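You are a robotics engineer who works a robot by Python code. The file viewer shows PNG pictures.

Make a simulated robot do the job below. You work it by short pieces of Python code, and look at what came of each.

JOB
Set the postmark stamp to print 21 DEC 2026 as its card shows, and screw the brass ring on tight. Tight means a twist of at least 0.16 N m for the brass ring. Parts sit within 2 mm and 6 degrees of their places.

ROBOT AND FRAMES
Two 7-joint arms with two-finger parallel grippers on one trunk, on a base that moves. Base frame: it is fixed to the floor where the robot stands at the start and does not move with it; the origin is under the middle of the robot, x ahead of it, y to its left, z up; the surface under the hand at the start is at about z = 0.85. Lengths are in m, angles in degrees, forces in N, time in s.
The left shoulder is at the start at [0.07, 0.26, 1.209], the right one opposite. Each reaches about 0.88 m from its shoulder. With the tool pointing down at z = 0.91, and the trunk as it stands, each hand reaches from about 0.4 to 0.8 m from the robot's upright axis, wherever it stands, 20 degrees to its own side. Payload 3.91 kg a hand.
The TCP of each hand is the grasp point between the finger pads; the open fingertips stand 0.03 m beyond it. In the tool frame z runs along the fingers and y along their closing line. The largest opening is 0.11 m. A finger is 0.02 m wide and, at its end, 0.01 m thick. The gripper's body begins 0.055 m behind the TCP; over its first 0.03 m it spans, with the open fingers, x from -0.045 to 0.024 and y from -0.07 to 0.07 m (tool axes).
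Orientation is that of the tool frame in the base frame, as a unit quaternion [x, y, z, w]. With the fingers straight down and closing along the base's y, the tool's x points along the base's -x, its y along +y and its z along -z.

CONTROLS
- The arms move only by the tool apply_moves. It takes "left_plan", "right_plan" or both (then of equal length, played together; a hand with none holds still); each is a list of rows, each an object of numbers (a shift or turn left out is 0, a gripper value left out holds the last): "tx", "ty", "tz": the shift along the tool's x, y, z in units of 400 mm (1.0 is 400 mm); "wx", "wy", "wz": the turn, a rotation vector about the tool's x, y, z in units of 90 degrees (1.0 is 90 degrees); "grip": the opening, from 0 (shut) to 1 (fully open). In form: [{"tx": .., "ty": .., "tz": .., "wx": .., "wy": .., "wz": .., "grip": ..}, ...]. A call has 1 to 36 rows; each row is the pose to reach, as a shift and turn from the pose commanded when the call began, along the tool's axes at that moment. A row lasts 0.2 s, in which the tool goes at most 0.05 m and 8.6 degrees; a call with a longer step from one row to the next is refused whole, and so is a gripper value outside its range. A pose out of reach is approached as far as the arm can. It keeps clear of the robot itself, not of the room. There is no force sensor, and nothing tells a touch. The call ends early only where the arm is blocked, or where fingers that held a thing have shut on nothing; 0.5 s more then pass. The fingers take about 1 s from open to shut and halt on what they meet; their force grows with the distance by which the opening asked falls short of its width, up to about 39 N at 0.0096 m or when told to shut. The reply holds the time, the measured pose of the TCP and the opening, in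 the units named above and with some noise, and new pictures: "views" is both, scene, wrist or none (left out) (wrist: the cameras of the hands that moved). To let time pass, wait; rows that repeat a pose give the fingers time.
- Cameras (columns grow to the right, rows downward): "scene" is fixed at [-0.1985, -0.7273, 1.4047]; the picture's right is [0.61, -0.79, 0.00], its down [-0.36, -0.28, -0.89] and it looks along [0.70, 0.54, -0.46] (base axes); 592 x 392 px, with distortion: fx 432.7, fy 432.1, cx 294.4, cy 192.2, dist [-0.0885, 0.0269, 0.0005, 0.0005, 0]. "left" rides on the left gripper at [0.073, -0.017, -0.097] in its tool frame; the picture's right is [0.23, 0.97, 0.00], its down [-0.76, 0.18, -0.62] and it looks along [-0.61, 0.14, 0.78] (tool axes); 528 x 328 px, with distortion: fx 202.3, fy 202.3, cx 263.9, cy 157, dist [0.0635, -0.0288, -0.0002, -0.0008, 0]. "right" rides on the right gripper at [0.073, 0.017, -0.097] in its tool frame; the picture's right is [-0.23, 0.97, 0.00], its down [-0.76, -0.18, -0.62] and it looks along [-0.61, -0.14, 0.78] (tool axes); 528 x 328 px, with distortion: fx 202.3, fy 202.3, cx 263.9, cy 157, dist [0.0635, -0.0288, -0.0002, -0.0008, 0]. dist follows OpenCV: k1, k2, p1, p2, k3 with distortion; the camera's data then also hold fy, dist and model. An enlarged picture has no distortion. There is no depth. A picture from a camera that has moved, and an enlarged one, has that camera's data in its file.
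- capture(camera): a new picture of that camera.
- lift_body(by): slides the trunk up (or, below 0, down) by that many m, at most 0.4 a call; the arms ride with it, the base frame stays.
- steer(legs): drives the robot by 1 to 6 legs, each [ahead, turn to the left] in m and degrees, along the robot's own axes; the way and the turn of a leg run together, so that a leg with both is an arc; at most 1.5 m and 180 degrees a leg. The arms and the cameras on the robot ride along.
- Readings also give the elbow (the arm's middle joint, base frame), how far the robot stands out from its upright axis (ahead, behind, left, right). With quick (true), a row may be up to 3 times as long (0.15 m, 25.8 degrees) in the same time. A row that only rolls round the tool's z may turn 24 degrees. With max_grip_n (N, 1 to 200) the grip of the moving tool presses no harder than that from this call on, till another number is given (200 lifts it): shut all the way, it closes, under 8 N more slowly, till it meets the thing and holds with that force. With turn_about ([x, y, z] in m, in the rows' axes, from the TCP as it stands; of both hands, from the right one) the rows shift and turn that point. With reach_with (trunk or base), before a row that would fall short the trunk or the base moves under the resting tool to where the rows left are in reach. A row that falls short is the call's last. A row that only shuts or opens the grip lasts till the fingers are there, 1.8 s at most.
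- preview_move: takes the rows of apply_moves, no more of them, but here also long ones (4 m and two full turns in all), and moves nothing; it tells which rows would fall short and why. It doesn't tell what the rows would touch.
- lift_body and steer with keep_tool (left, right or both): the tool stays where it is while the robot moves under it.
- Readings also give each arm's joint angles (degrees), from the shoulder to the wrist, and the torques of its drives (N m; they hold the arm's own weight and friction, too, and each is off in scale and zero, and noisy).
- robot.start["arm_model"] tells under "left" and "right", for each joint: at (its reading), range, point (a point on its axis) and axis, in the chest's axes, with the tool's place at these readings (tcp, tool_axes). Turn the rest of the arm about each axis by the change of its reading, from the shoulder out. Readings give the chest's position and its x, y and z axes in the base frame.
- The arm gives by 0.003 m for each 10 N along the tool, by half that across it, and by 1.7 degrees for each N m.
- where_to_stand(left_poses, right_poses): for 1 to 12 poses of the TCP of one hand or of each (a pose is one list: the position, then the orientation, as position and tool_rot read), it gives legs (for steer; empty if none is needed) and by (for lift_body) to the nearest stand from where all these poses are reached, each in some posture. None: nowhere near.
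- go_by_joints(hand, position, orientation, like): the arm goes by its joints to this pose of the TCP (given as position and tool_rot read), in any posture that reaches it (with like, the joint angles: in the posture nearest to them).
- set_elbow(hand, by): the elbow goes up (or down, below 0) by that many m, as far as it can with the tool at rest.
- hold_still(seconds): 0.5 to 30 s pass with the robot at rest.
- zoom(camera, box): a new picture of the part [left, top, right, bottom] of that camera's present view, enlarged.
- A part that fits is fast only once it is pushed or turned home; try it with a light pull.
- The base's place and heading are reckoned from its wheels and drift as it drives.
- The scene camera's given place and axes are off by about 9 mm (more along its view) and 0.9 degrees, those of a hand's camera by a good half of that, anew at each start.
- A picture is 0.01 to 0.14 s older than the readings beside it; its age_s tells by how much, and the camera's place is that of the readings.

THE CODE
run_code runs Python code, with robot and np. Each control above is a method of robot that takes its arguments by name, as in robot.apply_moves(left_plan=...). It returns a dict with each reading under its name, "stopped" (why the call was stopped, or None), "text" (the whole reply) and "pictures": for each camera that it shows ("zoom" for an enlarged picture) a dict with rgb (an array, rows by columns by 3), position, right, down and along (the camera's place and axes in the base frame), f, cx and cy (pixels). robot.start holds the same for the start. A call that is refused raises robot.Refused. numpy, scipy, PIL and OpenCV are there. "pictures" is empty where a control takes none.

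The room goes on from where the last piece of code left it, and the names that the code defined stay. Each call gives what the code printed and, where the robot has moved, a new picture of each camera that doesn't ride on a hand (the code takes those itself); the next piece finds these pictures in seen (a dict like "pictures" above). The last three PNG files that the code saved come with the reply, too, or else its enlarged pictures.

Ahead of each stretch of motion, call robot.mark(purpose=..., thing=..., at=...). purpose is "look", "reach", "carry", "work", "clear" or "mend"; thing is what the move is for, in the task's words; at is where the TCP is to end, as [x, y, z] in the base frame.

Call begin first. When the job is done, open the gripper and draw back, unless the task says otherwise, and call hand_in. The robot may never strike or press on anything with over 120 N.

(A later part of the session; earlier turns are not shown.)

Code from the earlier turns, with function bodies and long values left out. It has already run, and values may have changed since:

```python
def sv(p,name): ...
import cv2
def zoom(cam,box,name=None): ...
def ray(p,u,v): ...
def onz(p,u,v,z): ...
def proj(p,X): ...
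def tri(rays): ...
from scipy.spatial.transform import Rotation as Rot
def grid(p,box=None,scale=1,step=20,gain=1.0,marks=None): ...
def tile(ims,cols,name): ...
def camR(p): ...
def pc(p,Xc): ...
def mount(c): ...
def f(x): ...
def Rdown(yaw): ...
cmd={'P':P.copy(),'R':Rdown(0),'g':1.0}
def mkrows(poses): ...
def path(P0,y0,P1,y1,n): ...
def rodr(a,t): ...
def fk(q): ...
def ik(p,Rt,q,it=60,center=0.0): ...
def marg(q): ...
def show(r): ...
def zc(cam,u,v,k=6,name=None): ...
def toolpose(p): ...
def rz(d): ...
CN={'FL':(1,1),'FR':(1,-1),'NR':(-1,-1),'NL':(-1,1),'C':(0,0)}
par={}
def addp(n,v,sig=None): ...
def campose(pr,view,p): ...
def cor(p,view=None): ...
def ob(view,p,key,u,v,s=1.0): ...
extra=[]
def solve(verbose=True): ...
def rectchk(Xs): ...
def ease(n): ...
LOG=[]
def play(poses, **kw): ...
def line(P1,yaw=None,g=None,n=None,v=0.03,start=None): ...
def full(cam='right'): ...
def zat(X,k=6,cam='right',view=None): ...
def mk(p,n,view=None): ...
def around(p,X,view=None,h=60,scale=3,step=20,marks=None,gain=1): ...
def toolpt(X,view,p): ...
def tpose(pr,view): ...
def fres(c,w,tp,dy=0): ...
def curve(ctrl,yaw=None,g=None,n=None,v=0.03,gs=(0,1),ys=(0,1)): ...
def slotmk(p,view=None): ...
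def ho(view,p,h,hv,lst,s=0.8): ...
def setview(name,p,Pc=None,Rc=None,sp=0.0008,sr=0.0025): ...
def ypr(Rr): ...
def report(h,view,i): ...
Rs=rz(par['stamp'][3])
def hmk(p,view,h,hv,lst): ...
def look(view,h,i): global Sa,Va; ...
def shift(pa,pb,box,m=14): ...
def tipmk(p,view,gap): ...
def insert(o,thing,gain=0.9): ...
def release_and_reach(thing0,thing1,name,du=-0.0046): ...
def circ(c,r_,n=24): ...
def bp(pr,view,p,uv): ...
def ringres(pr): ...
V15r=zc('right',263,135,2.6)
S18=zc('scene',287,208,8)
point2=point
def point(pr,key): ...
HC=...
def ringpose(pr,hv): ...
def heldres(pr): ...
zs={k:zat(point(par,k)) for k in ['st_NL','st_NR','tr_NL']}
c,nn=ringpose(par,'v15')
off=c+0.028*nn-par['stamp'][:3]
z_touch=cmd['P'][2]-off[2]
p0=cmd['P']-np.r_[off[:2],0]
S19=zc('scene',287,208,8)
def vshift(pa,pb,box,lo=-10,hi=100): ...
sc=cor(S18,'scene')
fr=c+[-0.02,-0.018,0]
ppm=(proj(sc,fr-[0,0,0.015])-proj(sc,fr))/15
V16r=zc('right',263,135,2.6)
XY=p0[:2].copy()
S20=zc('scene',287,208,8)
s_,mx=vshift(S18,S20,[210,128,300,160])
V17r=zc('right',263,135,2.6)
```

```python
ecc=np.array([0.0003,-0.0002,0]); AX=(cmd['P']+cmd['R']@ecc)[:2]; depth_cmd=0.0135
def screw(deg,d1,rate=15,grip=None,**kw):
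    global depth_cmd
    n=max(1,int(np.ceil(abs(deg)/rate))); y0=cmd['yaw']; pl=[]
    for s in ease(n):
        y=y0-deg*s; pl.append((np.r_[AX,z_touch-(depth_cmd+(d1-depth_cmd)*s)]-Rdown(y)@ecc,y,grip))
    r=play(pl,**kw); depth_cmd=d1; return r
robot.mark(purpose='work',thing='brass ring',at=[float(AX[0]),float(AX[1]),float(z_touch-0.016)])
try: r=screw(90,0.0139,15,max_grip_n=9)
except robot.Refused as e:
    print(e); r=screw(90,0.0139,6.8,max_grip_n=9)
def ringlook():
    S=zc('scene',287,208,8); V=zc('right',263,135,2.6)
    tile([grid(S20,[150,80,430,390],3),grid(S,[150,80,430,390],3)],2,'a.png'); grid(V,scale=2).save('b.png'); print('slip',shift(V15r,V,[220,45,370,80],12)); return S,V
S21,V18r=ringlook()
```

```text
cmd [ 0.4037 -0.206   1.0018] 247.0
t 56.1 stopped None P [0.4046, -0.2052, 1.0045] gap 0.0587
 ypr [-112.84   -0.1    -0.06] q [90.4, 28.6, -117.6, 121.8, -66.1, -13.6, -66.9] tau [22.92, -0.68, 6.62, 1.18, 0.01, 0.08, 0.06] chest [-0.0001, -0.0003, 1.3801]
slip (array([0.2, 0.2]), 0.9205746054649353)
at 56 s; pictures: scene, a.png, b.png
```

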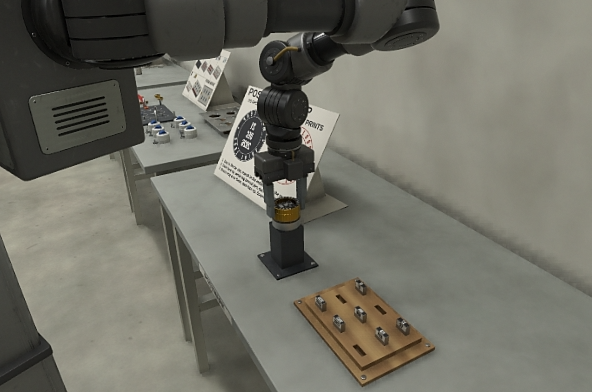

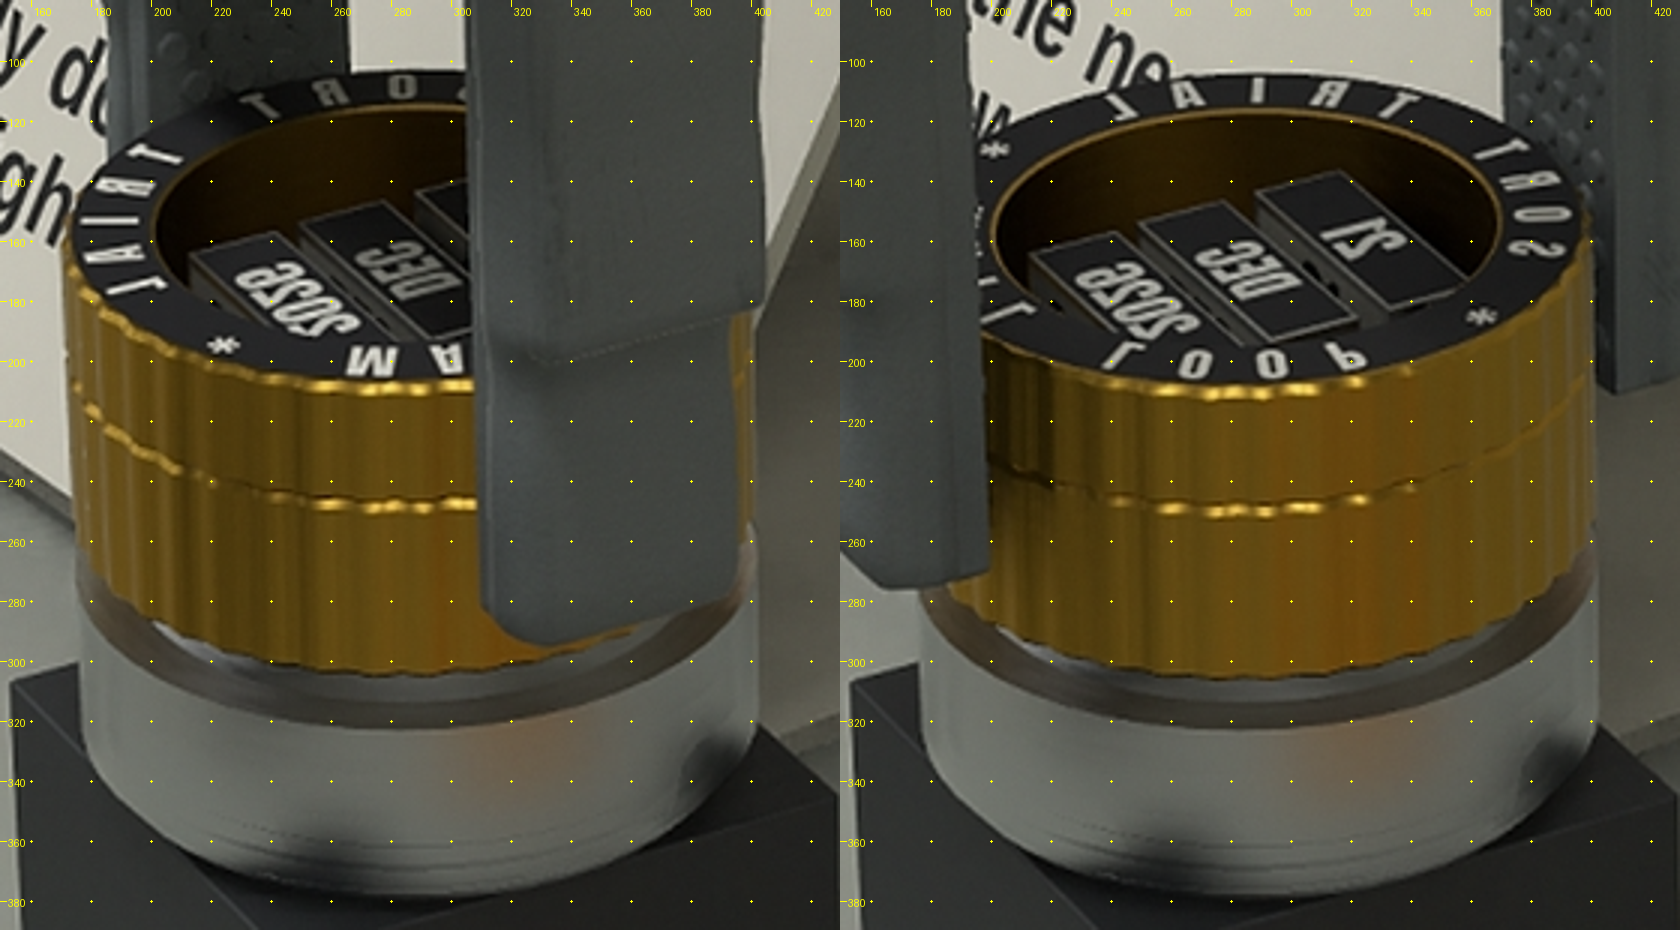

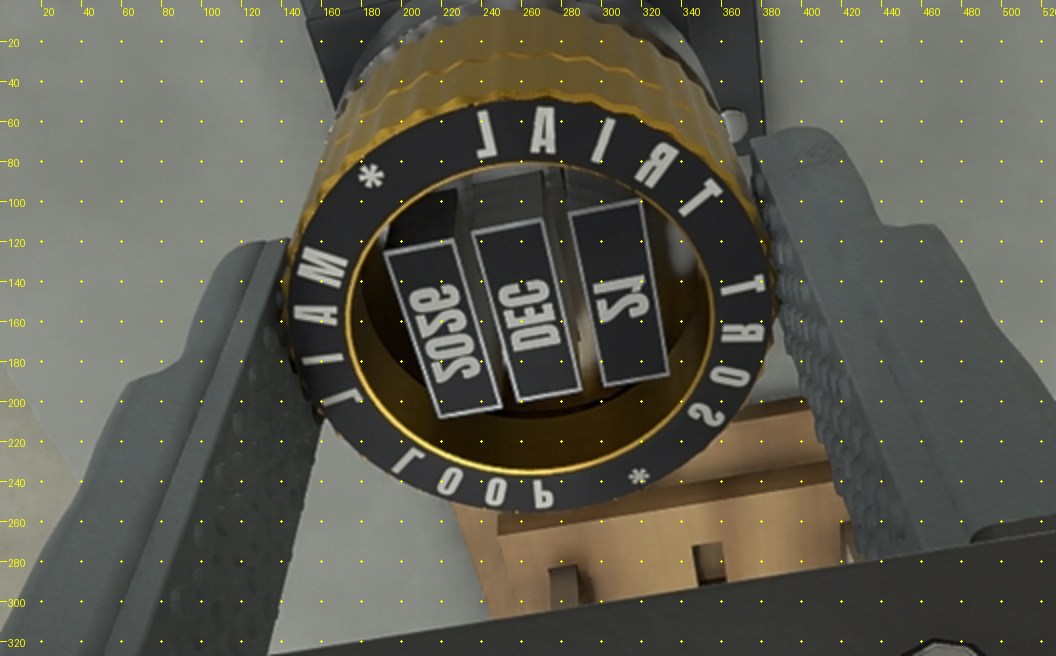

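```python
def band(S,x0=270,x1=300):
    I=np.asarray(S['rgb']).astype(float)[:,x0:x1].mean(1); y=I[:,0]+I[:,1]
    k=240+np.argmax(y[240:275]); w=np.clip(y[k-4:k+5]-np.median(y[k-12:k+12]),0,None); return (w*np.arange(k-4,k+5)).sum()/w.sum()
print(band(S20),band(S21))
r=screw(228,0.0149,18)
S22,V19r=ringlook(); print(band(S22))
```

```text
248.59019781517569 249.99144100937062
cmd [ 0.4038 -0.2053  1.0008] 19.0
t 59.1 stopped None P [0.4046, -0.2054, 1.0038] gap 0.059
 ypr [19.   -0.09 -0.13] q [87.3, 29.8, -112.5, 121.7, -70.7, -14.4, 160.8] tau [23.05, -0.22, 7.31, 1.4, 0.07, 0.38, 0.05] chest [-0.0004, 0.0003, 1.3796]
slip (array([0., 0.]), 0.9288391470909119)
253.03268094534715
at 59 s; pictures: scene, a.png, b.png
```

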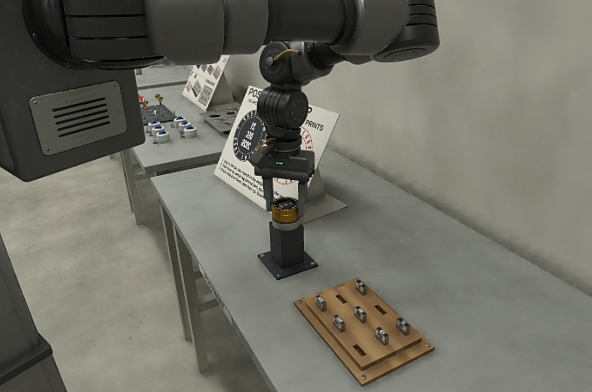

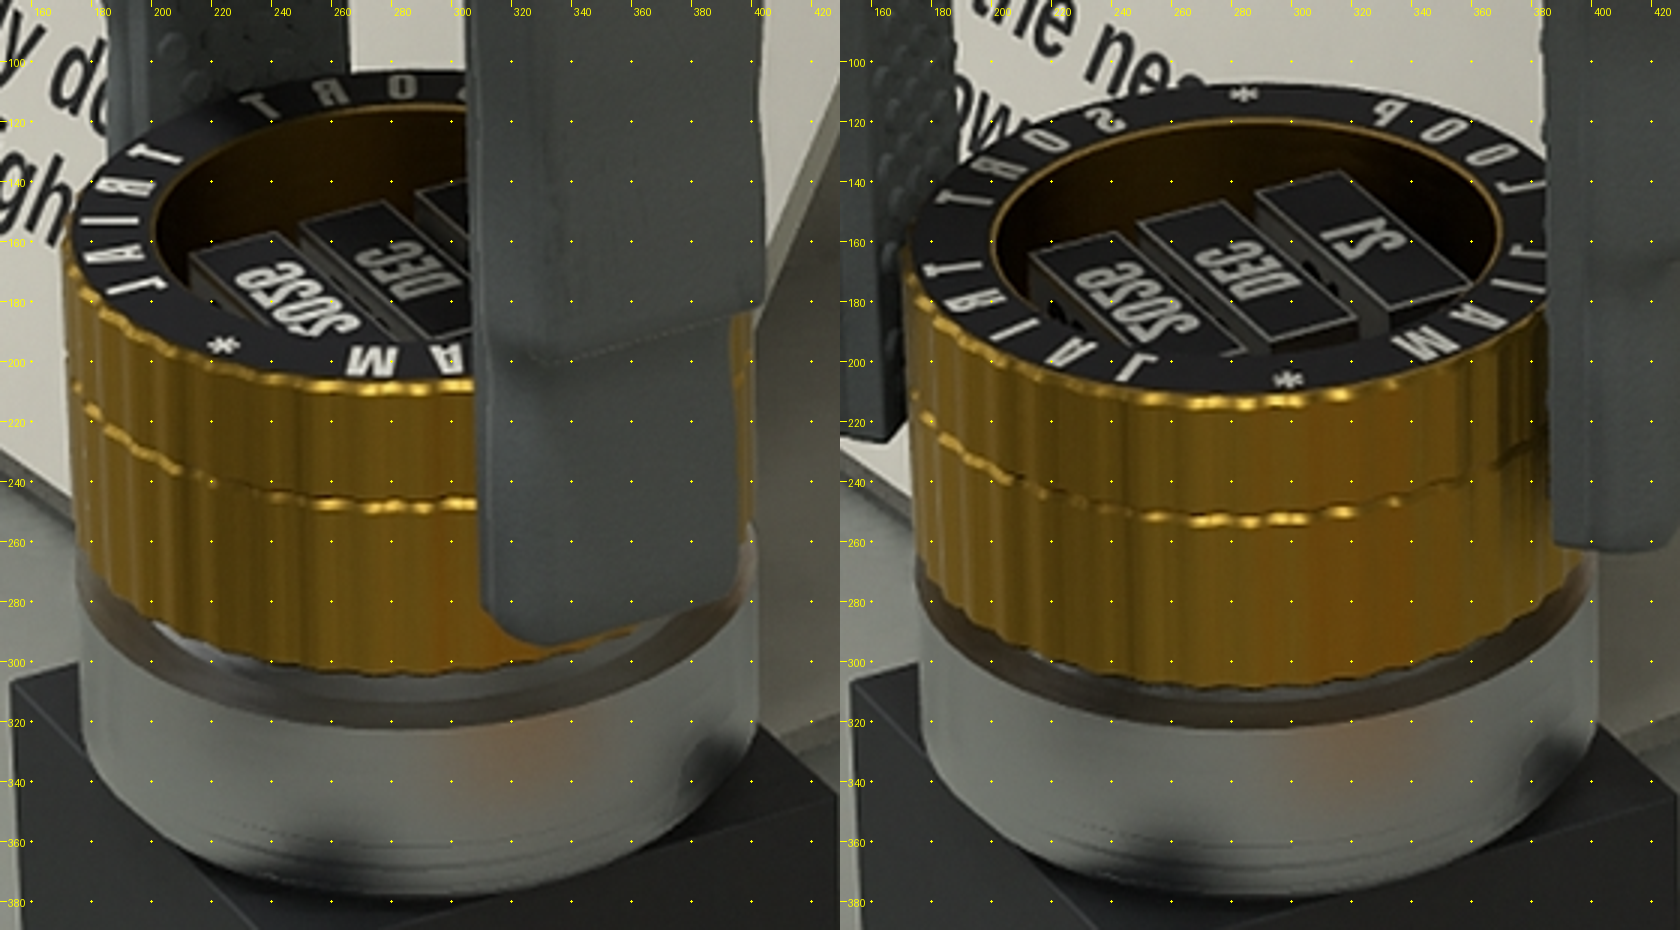

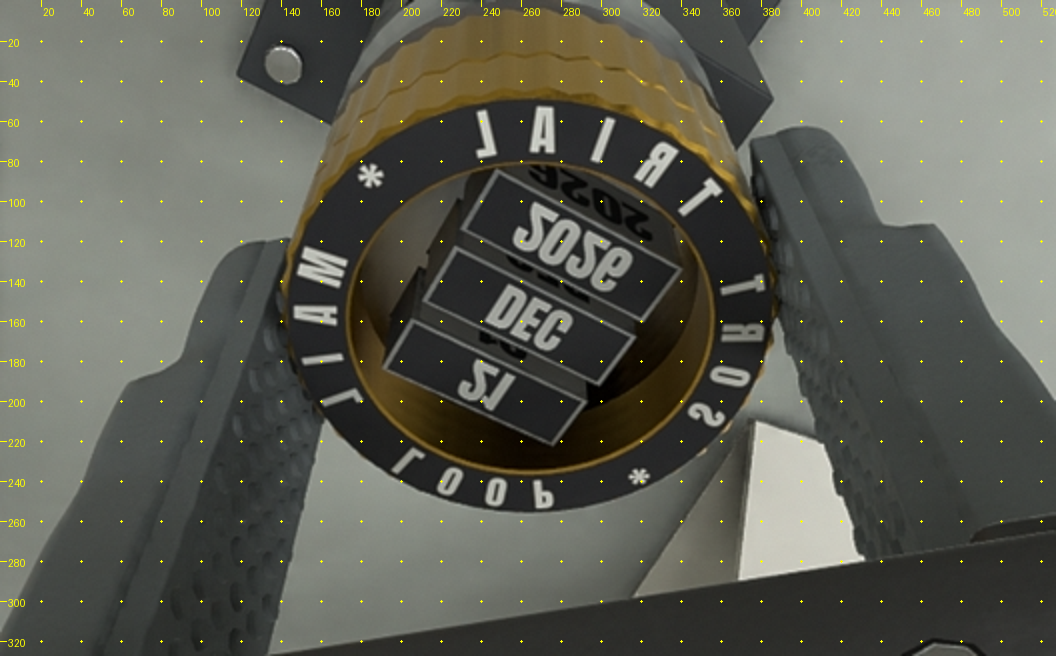

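```python
def depth(S): return (11.55+(band(S)-band(S20))/ppm[1])/1000
def regrip(back,d):
    global depth_cmd
    y=cmd['yaw']; p=np.r_[AX,z_touch-d]-Rdown(y)@ecc
    robot.mark(purpose='reach',thing='brass ring',at=[float(x) for x in p])
    n=int(np.ceil(back/18.5)); pl=[(p,y,None),(p,y,0.072/0.11)]
    for s in ease(n):
        yy=y+back*s; pl.append((np.r_[AX,z_touch-d]-Rdown(yy)@ecc,yy,None))
    pl.append((pl[-1][0],pl[-1][1],0.0))
    t=robot.preview_move(right_plan=mkrows([(p,Rdown(y),g) for p,y,g in pl]))['text']; assert 'every row' in t,t
    r=play(pl,max_grip_n=9); depth_cmd=d; return r
d=depth(S22); print(d)
r=regrip(320,d-0.0002); assert r['stopped'] is None and 0.057<r['right_finger_gap']<0.061
V15r_=V15r; Vg=zc('right',263,135,2.6); Sg=zc('scene',287,208,8); print('depth',depth(Sg))
robot.mark(purpose='work',thing='brass ring',at=[float(AX[0]),float(AX[1]),float(z_touch-d-0.002)])
r=screw(320,d+0.0018,18.5)
def ringlook():
    S=zc('scene',287,208,8); V=zc('right',263,135,2.6)
    tile([grid(Sg,[150,80,430,390],3),grid(S,[150,80,430,390],3)],2,'a.png'); tile([grid(Vg,[100,0,440,280],2),grid(V,[100,0,440,280],2)],2,'b.png'); print('slip',shift(Vg,V,[220,45,370,80],12),'depth',depth(S)); return S,V
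S23,V20r=ringlook()
```

```text
0.012795038411849912
Traceback (most recent call last):
  File "code48", line 14, in <module>
    r=regrip(320,d-0.0002); assert r['stopped'] is None and 0.057<r['right_finger_gap']<0.061
  File "code48", line 11, in regrip
    t=robot.preview_move(right_plan=mkrows([(p,Rdown(y),g) for p,y,g in pl]))['text']; assert 'every row' in t,t
                                                                                              ^^^^^^^^^^^^^^^^
AssertionError: right hand would fall short: row 12, 13, 14, 15, 16, 17, 18, 19, 20, 21 (row 12: joint 5, 7 at its end (1 is at the shoulder); short by 0.001 m and 164.0 degrees; another posture of the arm reaches the last pose; with reach_with the robot looks for a place from which the rows are in reach)
at 59 s; pictures: scene
```

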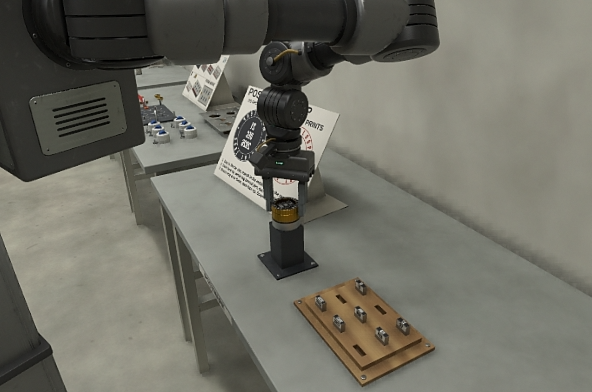

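```python
mkrows0=mkrows
def mkrows(poses):
    rows=mkrows0(poses); last=0
    for row in rows:
        while row['wz']-last>2: row['wz']-=4
        while row['wz']-last<-2: row['wz']+=4
        last=row['wz']
        for k in ('wx','wy'):
            if abs(row[k])<1e-9: row[k]=0.0
    return rows
r=regrip(320,d-0.0002); assert r['stopped'] is None and 0.057<r['right_finger_gap']<0.061
Vg=zc('right',263,135,2.6); Sg=zc('scene',287,208,8); print('depth',depth(Sg))
robot.mark(purpose='work',thing='brass ring',at=[float(AX[0]),float(AX[1]),float(z_touch-d-0.002)])
r=screw(320,d+0.0018,18.5)
def ringlook():
    S=zc('scene',287,208,8); V=zc('right',263,135,2.6)
    tile([grid(Sg,[150,80,430,390],3),grid(S,[150,80,430,390],3)],2,'a.png'); tile([grid(Vg,[100,0,440,280],2),grid(V,[100,0,440,280],2)],2,'b.png'); print('slip',shift(Vg,V,[220,45,370,80],12),'depth',depth(S)); return S,V
S23,V20r=ringlook()
```

```text
cmd [ 0.4039 -0.2055  1.0031] 339.0
t 65.7 stopped None P [0.4042, -0.2056, 1.0042] gap 0.059
 ypr [-20.98  -0.23   0.04] q [95.2, 25.7, -126.3, 122.0, -58.0, -13.1, -158.1] tau [24.13, -0.37, 6.41, 0.76, -0.1, 0.02, 0.0] chest [0.0, -0.0002, 1.3827]
depth 0.01278122015265791
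cmd [ 0.4038 -0.2053  1.0011] 19.0
t 69.7 stopped None P [0.4037, -0.2053, 1.0031] gap 0.059
 ypr [18.53  0.04 -0.23] q [86.7, 29.9, -112.1, 121.5, -70.9, -14.6, 161.0] tau [23.01, 0.28, 6.84, 0.82, 0.02, -0.03, -0.01] chest [-0.0007, -0.0003, 1.3809]
slip (array([-0.2,  0. ]), 0.9101529717445374) depth 0.014219408835273064
at 70 s; pictures: scene, a.png, b.png
```

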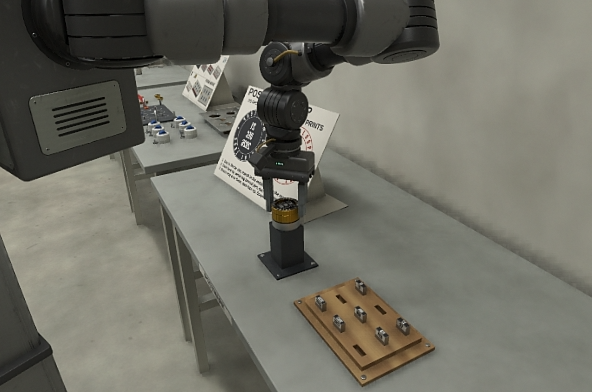

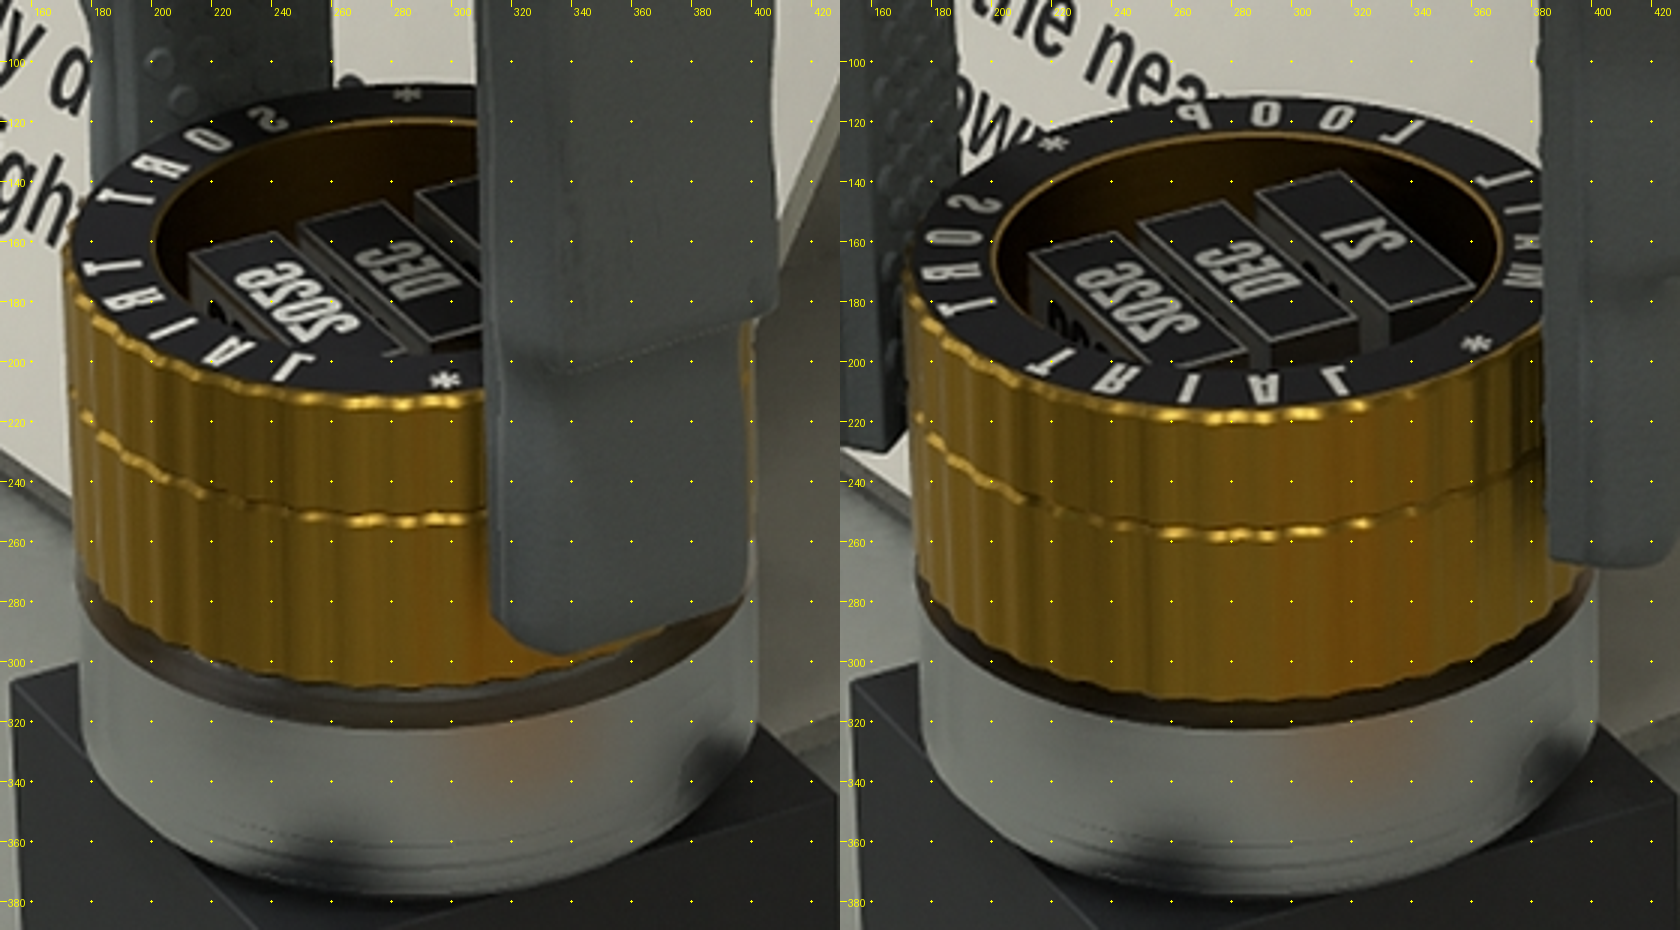

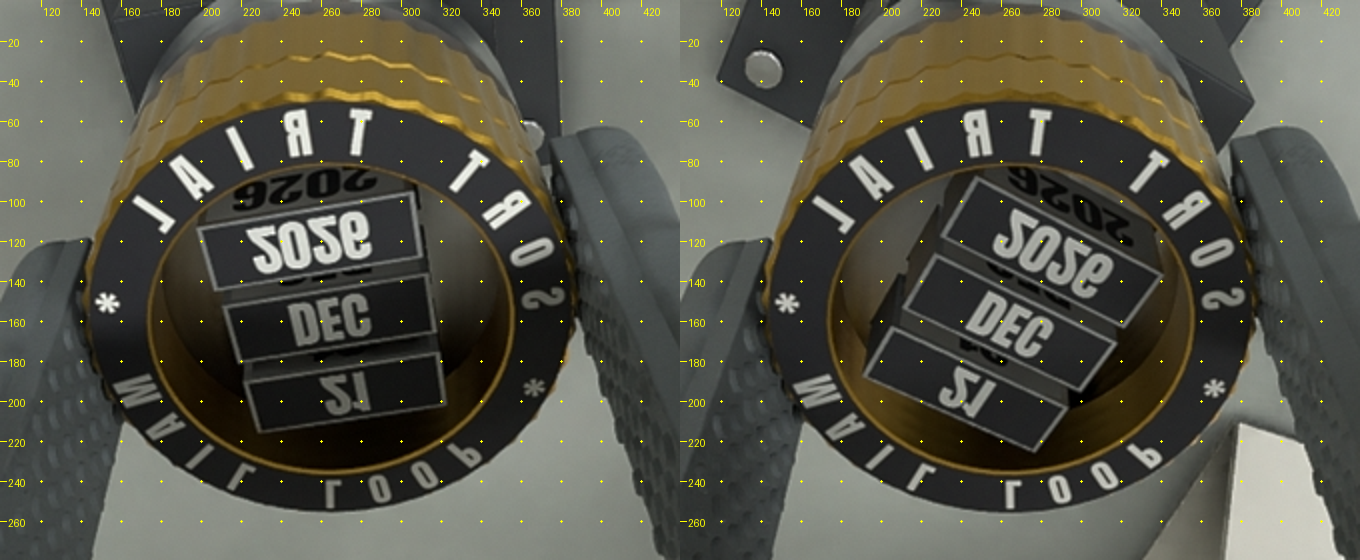

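```python
d=depth(S23)
r=regrip(320,d-0.0002); assert r['stopped'] is None and 0.057<r['right_finger_gap']<0.061
Vg=zc('right',263,135,2.6); Sg=zc('scene',287,208,8); print('depth',depth(Sg))
robot.mark(purpose='work',thing='brass ring',at=[float(AX[0]),float(AX[1]),float(z_touch-d-0.0017)])
r=screw(320,d+0.0017,17)
S24,V21r=ringlook()
```

```text
cmd [ 0.4039 -0.2055  1.0017] 339.0
t 76.2 stopped None P [0.4039, -0.2057, 1.0009] gap 0.0584
 ypr [-20.85   0.     0.  ] q [95.1, 25.8, -126.0, 122.1, -58.3, -13.2, -158.2] tau [29.54, -0.01, 8.24, 1.73, -0.47, 0.02, 0.0] chest [-0.0003, -0.0003, 1.3796]
depth 0.01418794912734709
cmd [ 0.4038 -0.2053  0.9998] 19.0
t 80.5 stopped None P [0.4038, -0.2058, 1.0002] gap 0.0584
 ypr [18.89 -0.23 -0.04] q [86.5, 30.1, -111.9, 121.4, -71.0, -14.8, 160.5] tau [27.14, 0.89, 8.96, 1.33, -0.26, -0.19, -0.07] chest [-0.0, 0.0003, 1.3796]
slip (array([0., 0.]), 0.9133809804916382) depth 0.01526959689549893
at 81 s; pictures: scene, a.png, b.png
```

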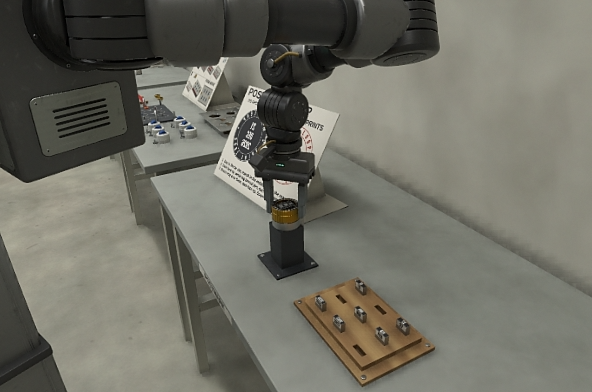

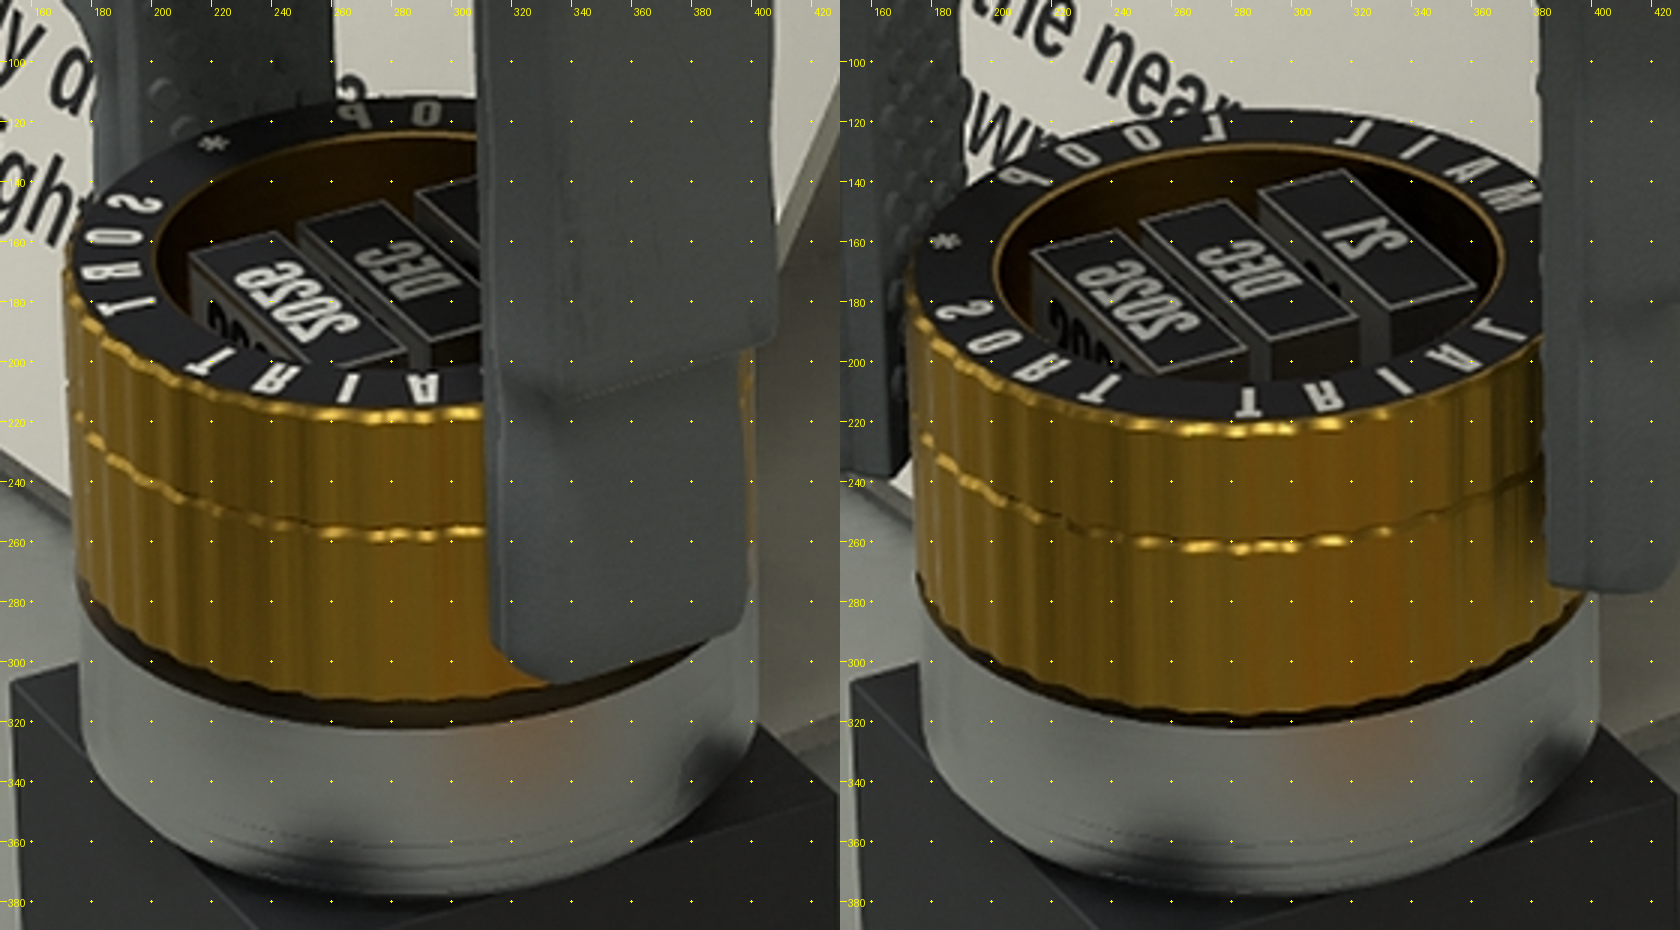

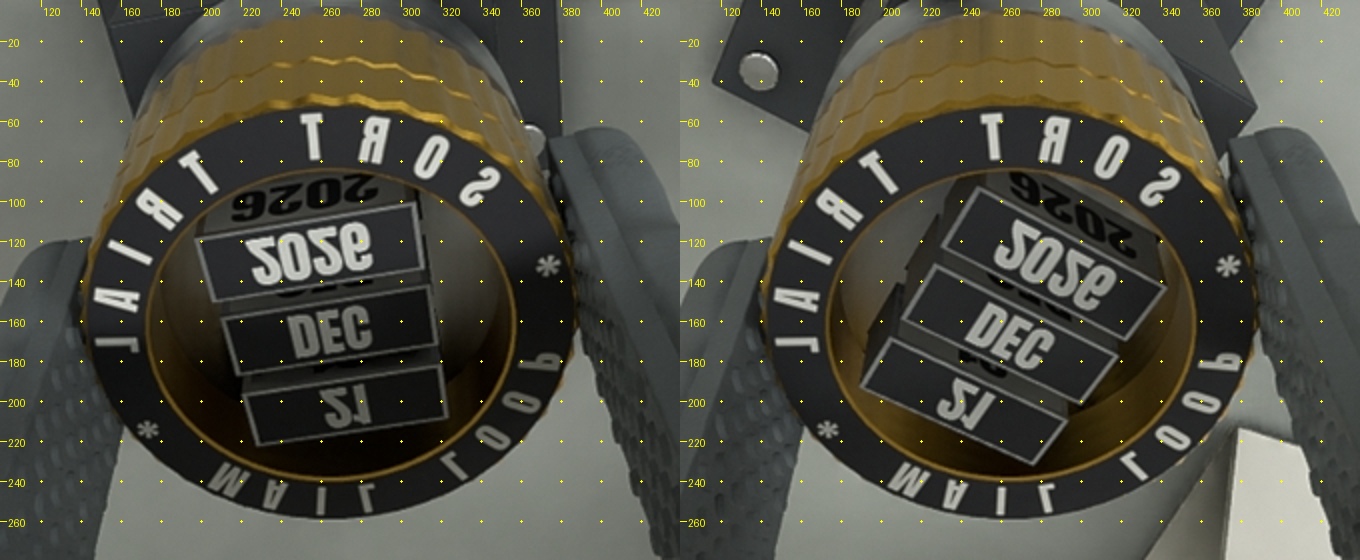

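```python
d=0.0154
r=regrip(280,d-0.0006); assert r['stopped'] is None and 0.057<r['right_finger_gap']<0.061
Vg=zc('right',263,135,2.6); Sg=zc('scene',287,208,8)
robot.mark(purpose='work',thing='brass ring',at=[float(AX[0]),float(AX[1]),float(z_touch-0.0162)])
tot=0
for st in (60,40,25,25,25,25):
    tot+=st
    r=screw(st,d-0.0003+tot/360*0.0015,12.5)
    V=zc('right',263,135,2.6); sl,mx=shift(Vg,V,[220,50,330,85],12); print('tot',tot,'slip',sl,mx)
    if r['stopped'] or r['right_joint torques'][6]>0.13 or abs(sl[0])>1.5 or mx<0.6: break
S25,V22r=ringlook()
```

```text
cmd [ 0.4039 -0.2058  1.0009] 299.0
t 86.5 stopped None P [0.4037, -0.2059, 1.0023] gap 0.0585
 ypr [-60.83   0.     0.  ] q [94.5, 26.5, -124.7, 121.8, -59.4, -12.9, -118.7] tau [24.47, 0.2, 6.53, 0.64, 0.05, -0.07, -0.1] chest [-0.0008, -0.0009, 1.3791]
cmd [ 0.4036 -0.206   1.0004] 239.0
t 87.9 stopped None P [0.4036, -0.2061, 1.0011] gap 0.0585
 ypr [-121.02    0.21   -0.14] q [92.5, 27.7, -121.4, 122.0, -62.4, -13.5, -58.6] tau [23.99, 0.31, 7.28, 0.8, -0.03, -0.03, -0.05] chest [-0.0008, -0.0009, 1.3786]
tot 60 slip [0. 0.] 0.9048830270767212
cmd [ 0.4034 -0.2059  1.0002] 199.0
t 89.0 stopped None P [0.4032, -0.2057, 1.001] gap 0.0585
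 ypr [-160.77    0.13   -0.09] q [91.9, 28.1, -119.9, 122.3, -64.0, -13.6, -18.5] tau [24.13, 0.63, 7.3, 0.84, -0.07, 0.0, 0.05] chest [0.001, 0.0008, 1.3773]
tot 100 slip [0.  0.2] 0.9467706084251404
cmd [ 0.4033 -0.2058  1.0001] 174.0
t 90.0 stopped None P [0.4039, -0.2052, 1.0003] gap 0.0586
 ypr [174.27   0.34  -0.13] q [90.6, 28.5, -118.1, 122.1, -65.6, -14.1, 6.3] tau [25.0, 0.19, 6.9, 1.05, -0.24, 0.13, 0.11] chest [0.0011, 0.0009, 1.3773]
tot 125 slip [4.6 4.6] 0.5435817837715149
slip (array([4.8, 4. ]), 0.46612101793289185) depth 0.01576805095929713
at 90 s; pictures: scene, a.png, b.png
```

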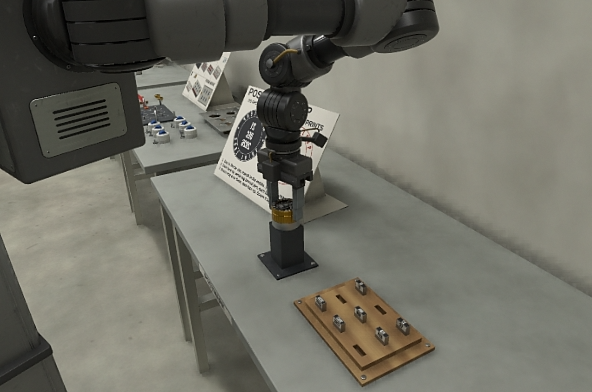

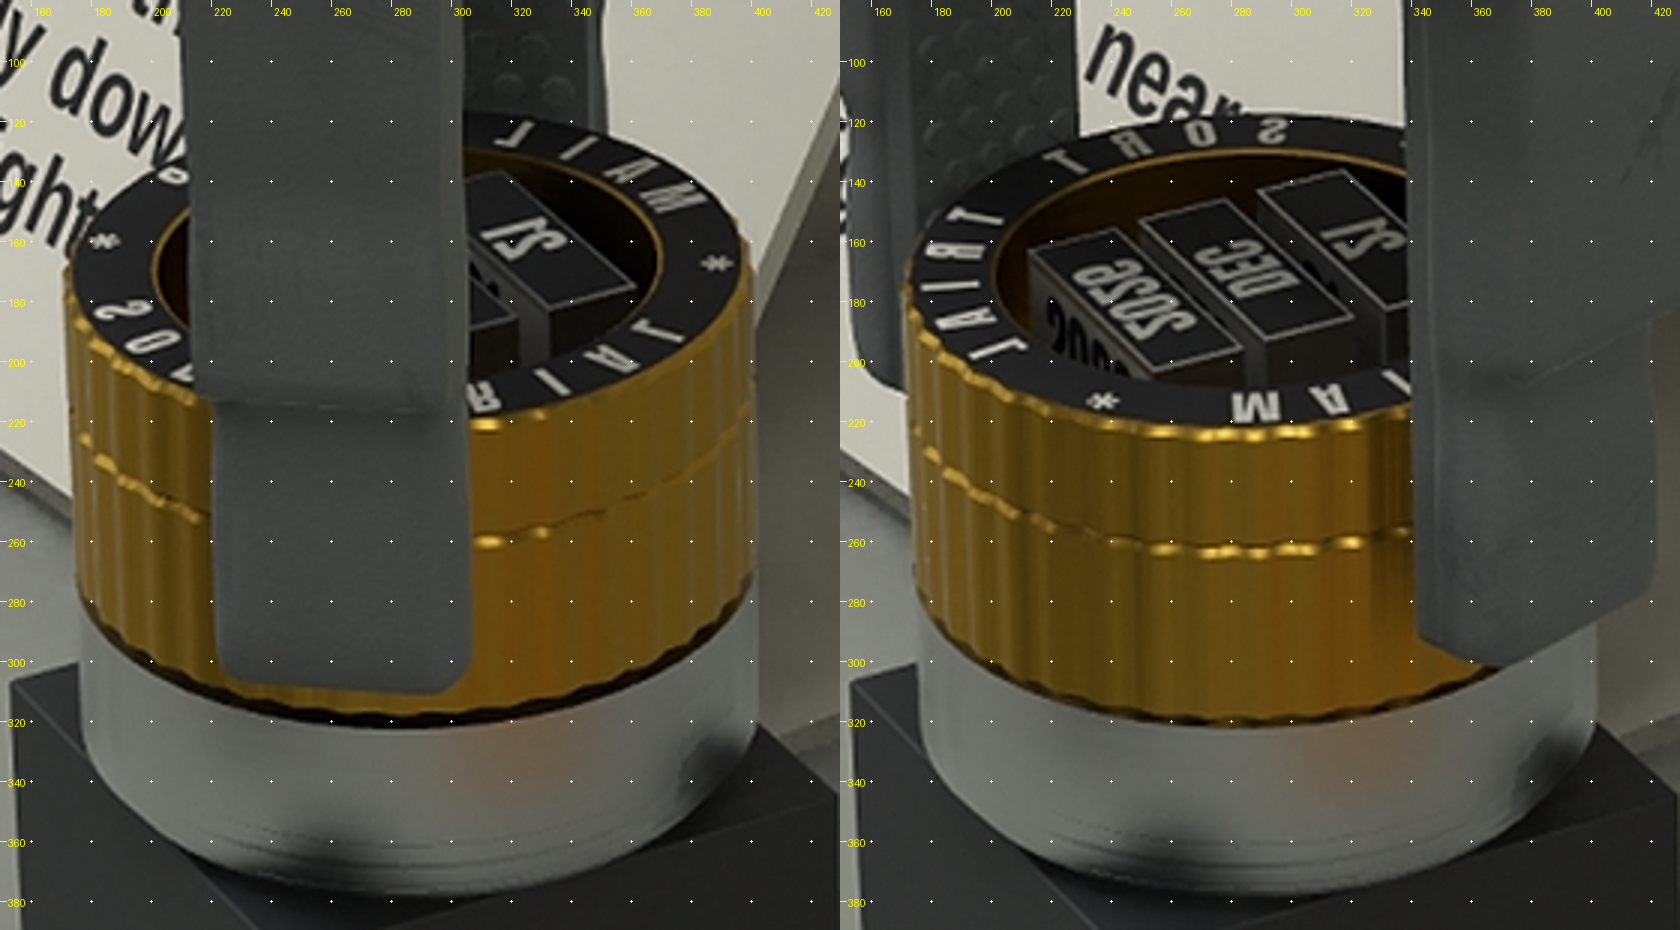

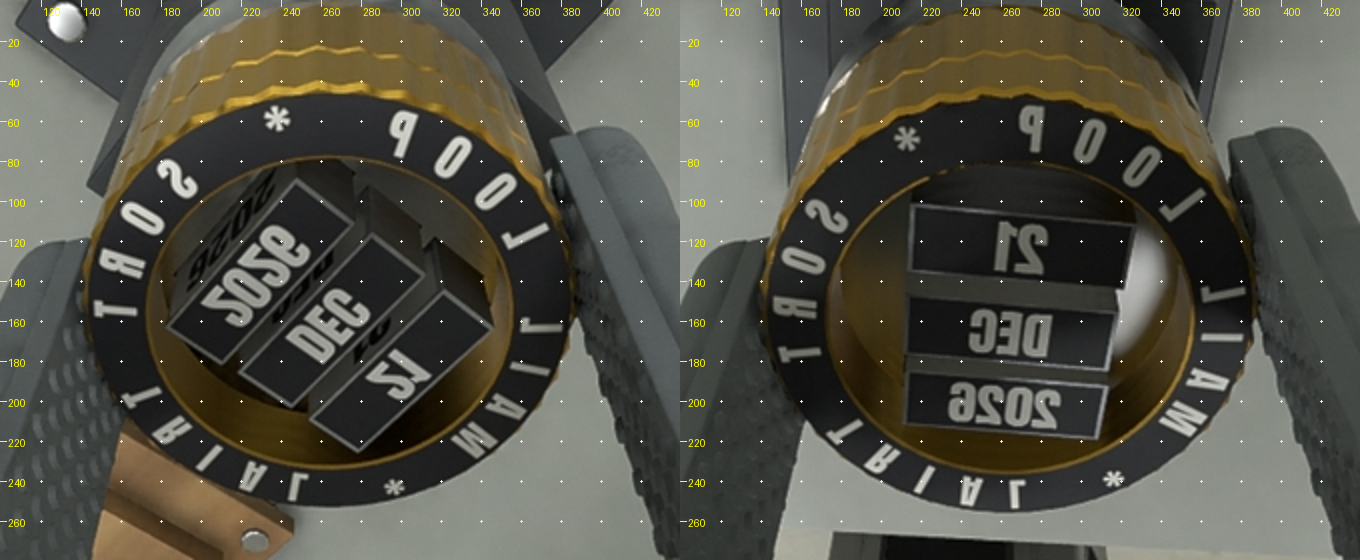

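```python
print('tau7 so far',[l[2]['right_joint torques'][6] for l in LOG])
def polar(V):
    Rc,tc=mount(par['cal']); a=np.radians(np.arange(0,360,0.25)); rs=np.linspace(0.0228,0.0278,12)
    X=np.stack([np.outer(rs,np.cos(a))+0.0004,np.outer(rs,np.sin(a))-0.0002,np.full((12,len(a)),0.010)],-1)
    Xc=(X-tc)@Rc; u=V['cx']+V['f']*Xc[...,0]/Xc[...,2]; v=V['cy']+V['f']*Xc[...,1]/Xc[...,2]
    return cv2.remap(np.asarray(V['rgb'])[...,2].astype('float32'),u.astype('float32'),v.astype('float32'),cv2.INTER_LINEAR)
def slipdeg(Va_,Vb_):
    A_,B_=polar(Va_),polar(Vb_); A_-=A_.mean(); B_-=B_.mean()
    c=np.fft.irfft(np.fft.rfft(B_)*np.conj(np.fft.rfft(A_))).sum(0); k=np.argmax(c)*0.25; return (k+180)%360-180
print('slip',slipdeg(Vg,V22r))
robot.mark(purpose='work',thing='brass ring',at=[float(x) for x in cmd['P']])
y0=cmd['yaw']; pos=lambda y: np.r_[AX,z_touch-depth_cmd]-Rdown(y)@ecc
r=play([(pos(y0),y0,0.0),(pos(y0-2),y0-2,0.0),(pos(y0-4),y0-4,0.0)],max_grip_n=18)
S26,V23r=ringlook(); print('slip',slipdeg(V22r,V23r))
```

```text
tau7 so far [0.06, -0.07, -0.07, -0.08, -0.09, 0.01, -0.03, -0.08, -0.09, 0.02, -0.01, -0.08, -0.06, -0.01, -0.05, -0.07, -0.02, -0.02, -0.02, -0.03, -0.03, -0.07, 0.06, 0.05, 0.0, -0.01, 0.0, -0.07, -0.1, -0.05, 0.05, 0.11]
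slip 160.5
cmd [ 0.4033 -0.2058  1.0001] 170.0
t 90.9 stopped None P [0.4039, -0.2051, 1.0003] gap 0.0584
 ypr [170.48   0.1   -0.24] q [91.0, 28.1, -119.3, 121.9, -64.5, -14.2, 9.9] tau [25.65, 0.48, 7.32, 1.31, -0.16, 0.14, 0.11] chest [0.0009, -0.0002, 1.3791]
slip (array([5. , 3.8]), 0.4843420684337616) depth 0.01570930329224492
slip 0.0
at 91 s; pictures: scene, a.png, b.png
```

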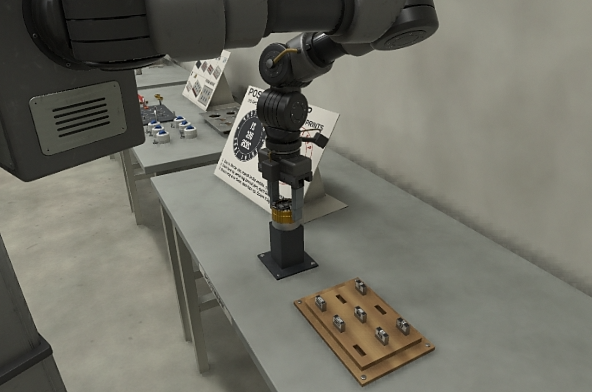

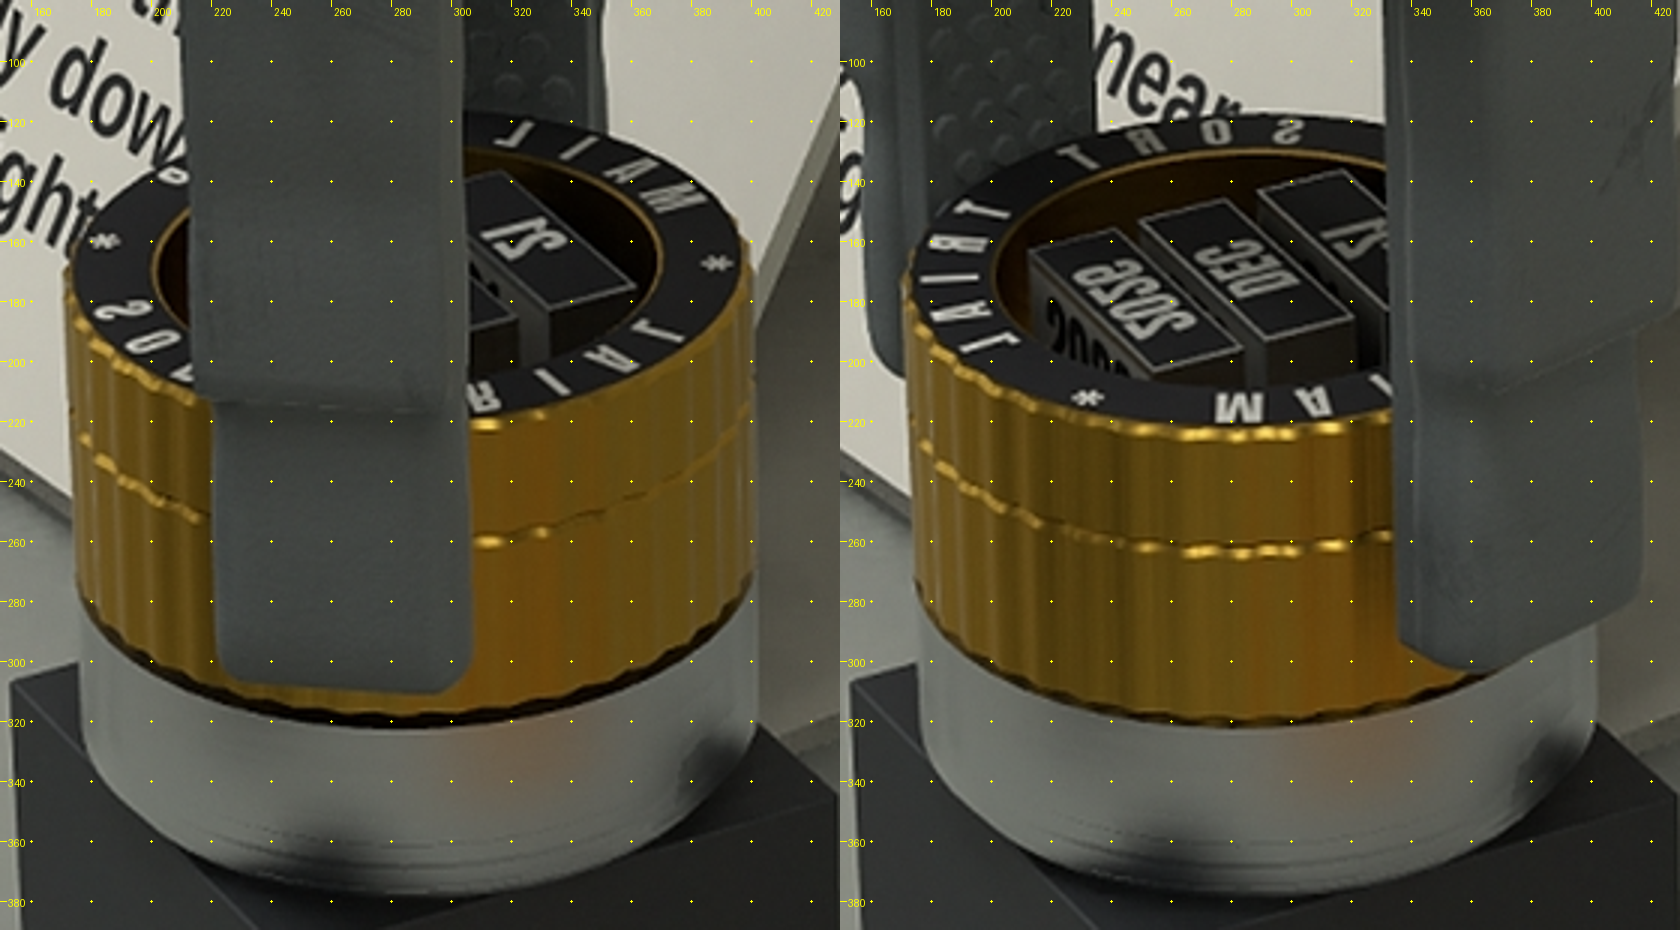

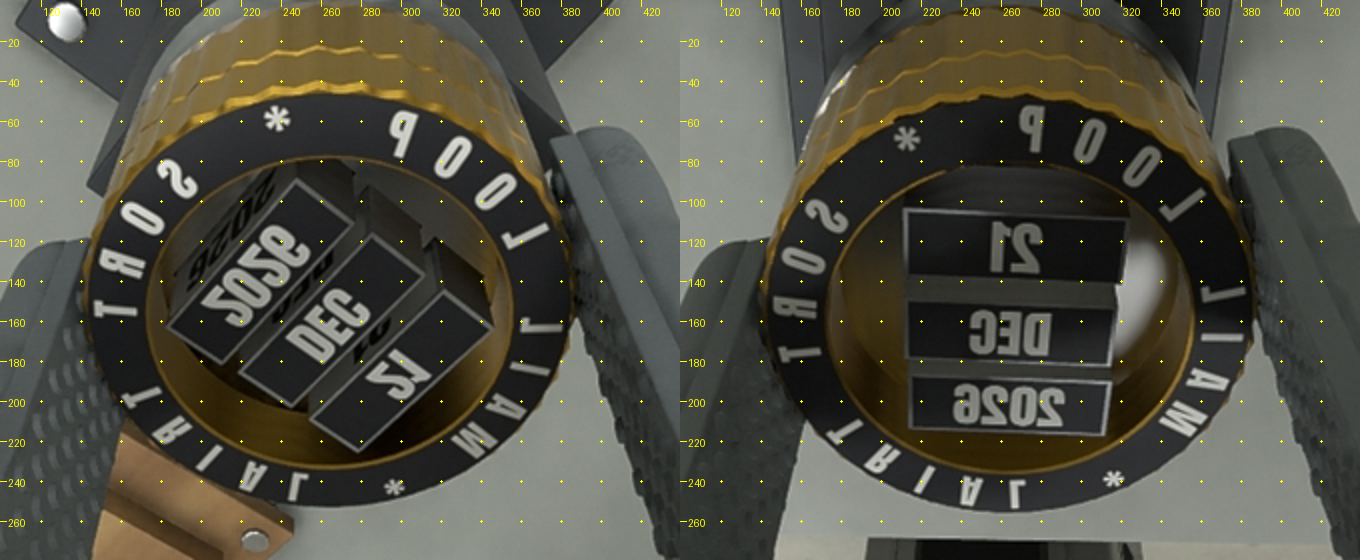

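```python
for k in range(8):
    r=screw(6,depth_cmd,3)
    V=zc('right',263,135,2.6); sd=slipdeg(V23r,V); print('slip',sd)
    if r['stopped'] or r['right_joint torques'][6]>0.29 or abs(sd)>1.5: break
S27,V24r=ringlook()
```

```text
cmd [ 0.4032 -0.2057  1.0001] 164.0
t 91.5 stopped None P [0.4039, -0.2051, 1.0002] gap 0.0584
 ypr [164.6    0.21  -0.14] q [90.7, 28.2, -118.8, 121.9, -65.0, -14.3, 15.8] tau [25.68, -0.08, 7.31, 0.79, -0.25, 0.22, 0.17] chest [0.0009, -0.0003, 1.379]
slip 0.0
cmd [ 0.4032 -0.2057  1.0001] 158.0
t 92.5 stopped None P [0.4043, -0.2052, 1.0003] gap 0.0587
 ypr [158.57   0.2   -0.16] q [90.4, 28.4, -118.4, 121.8, -65.4, -14.3, 21.7] tau [23.89, 1.24, 6.32, 1.26, -0.14, 0.25, 0.3] chest [0.0009, 0.0001, 1.3791]
slip -6.0
slip (array([-6.6,  1.8]), 0.5399330258369446) depth 0.015791492109758908
at 93 s; pictures: scene, a.png, b.png
```

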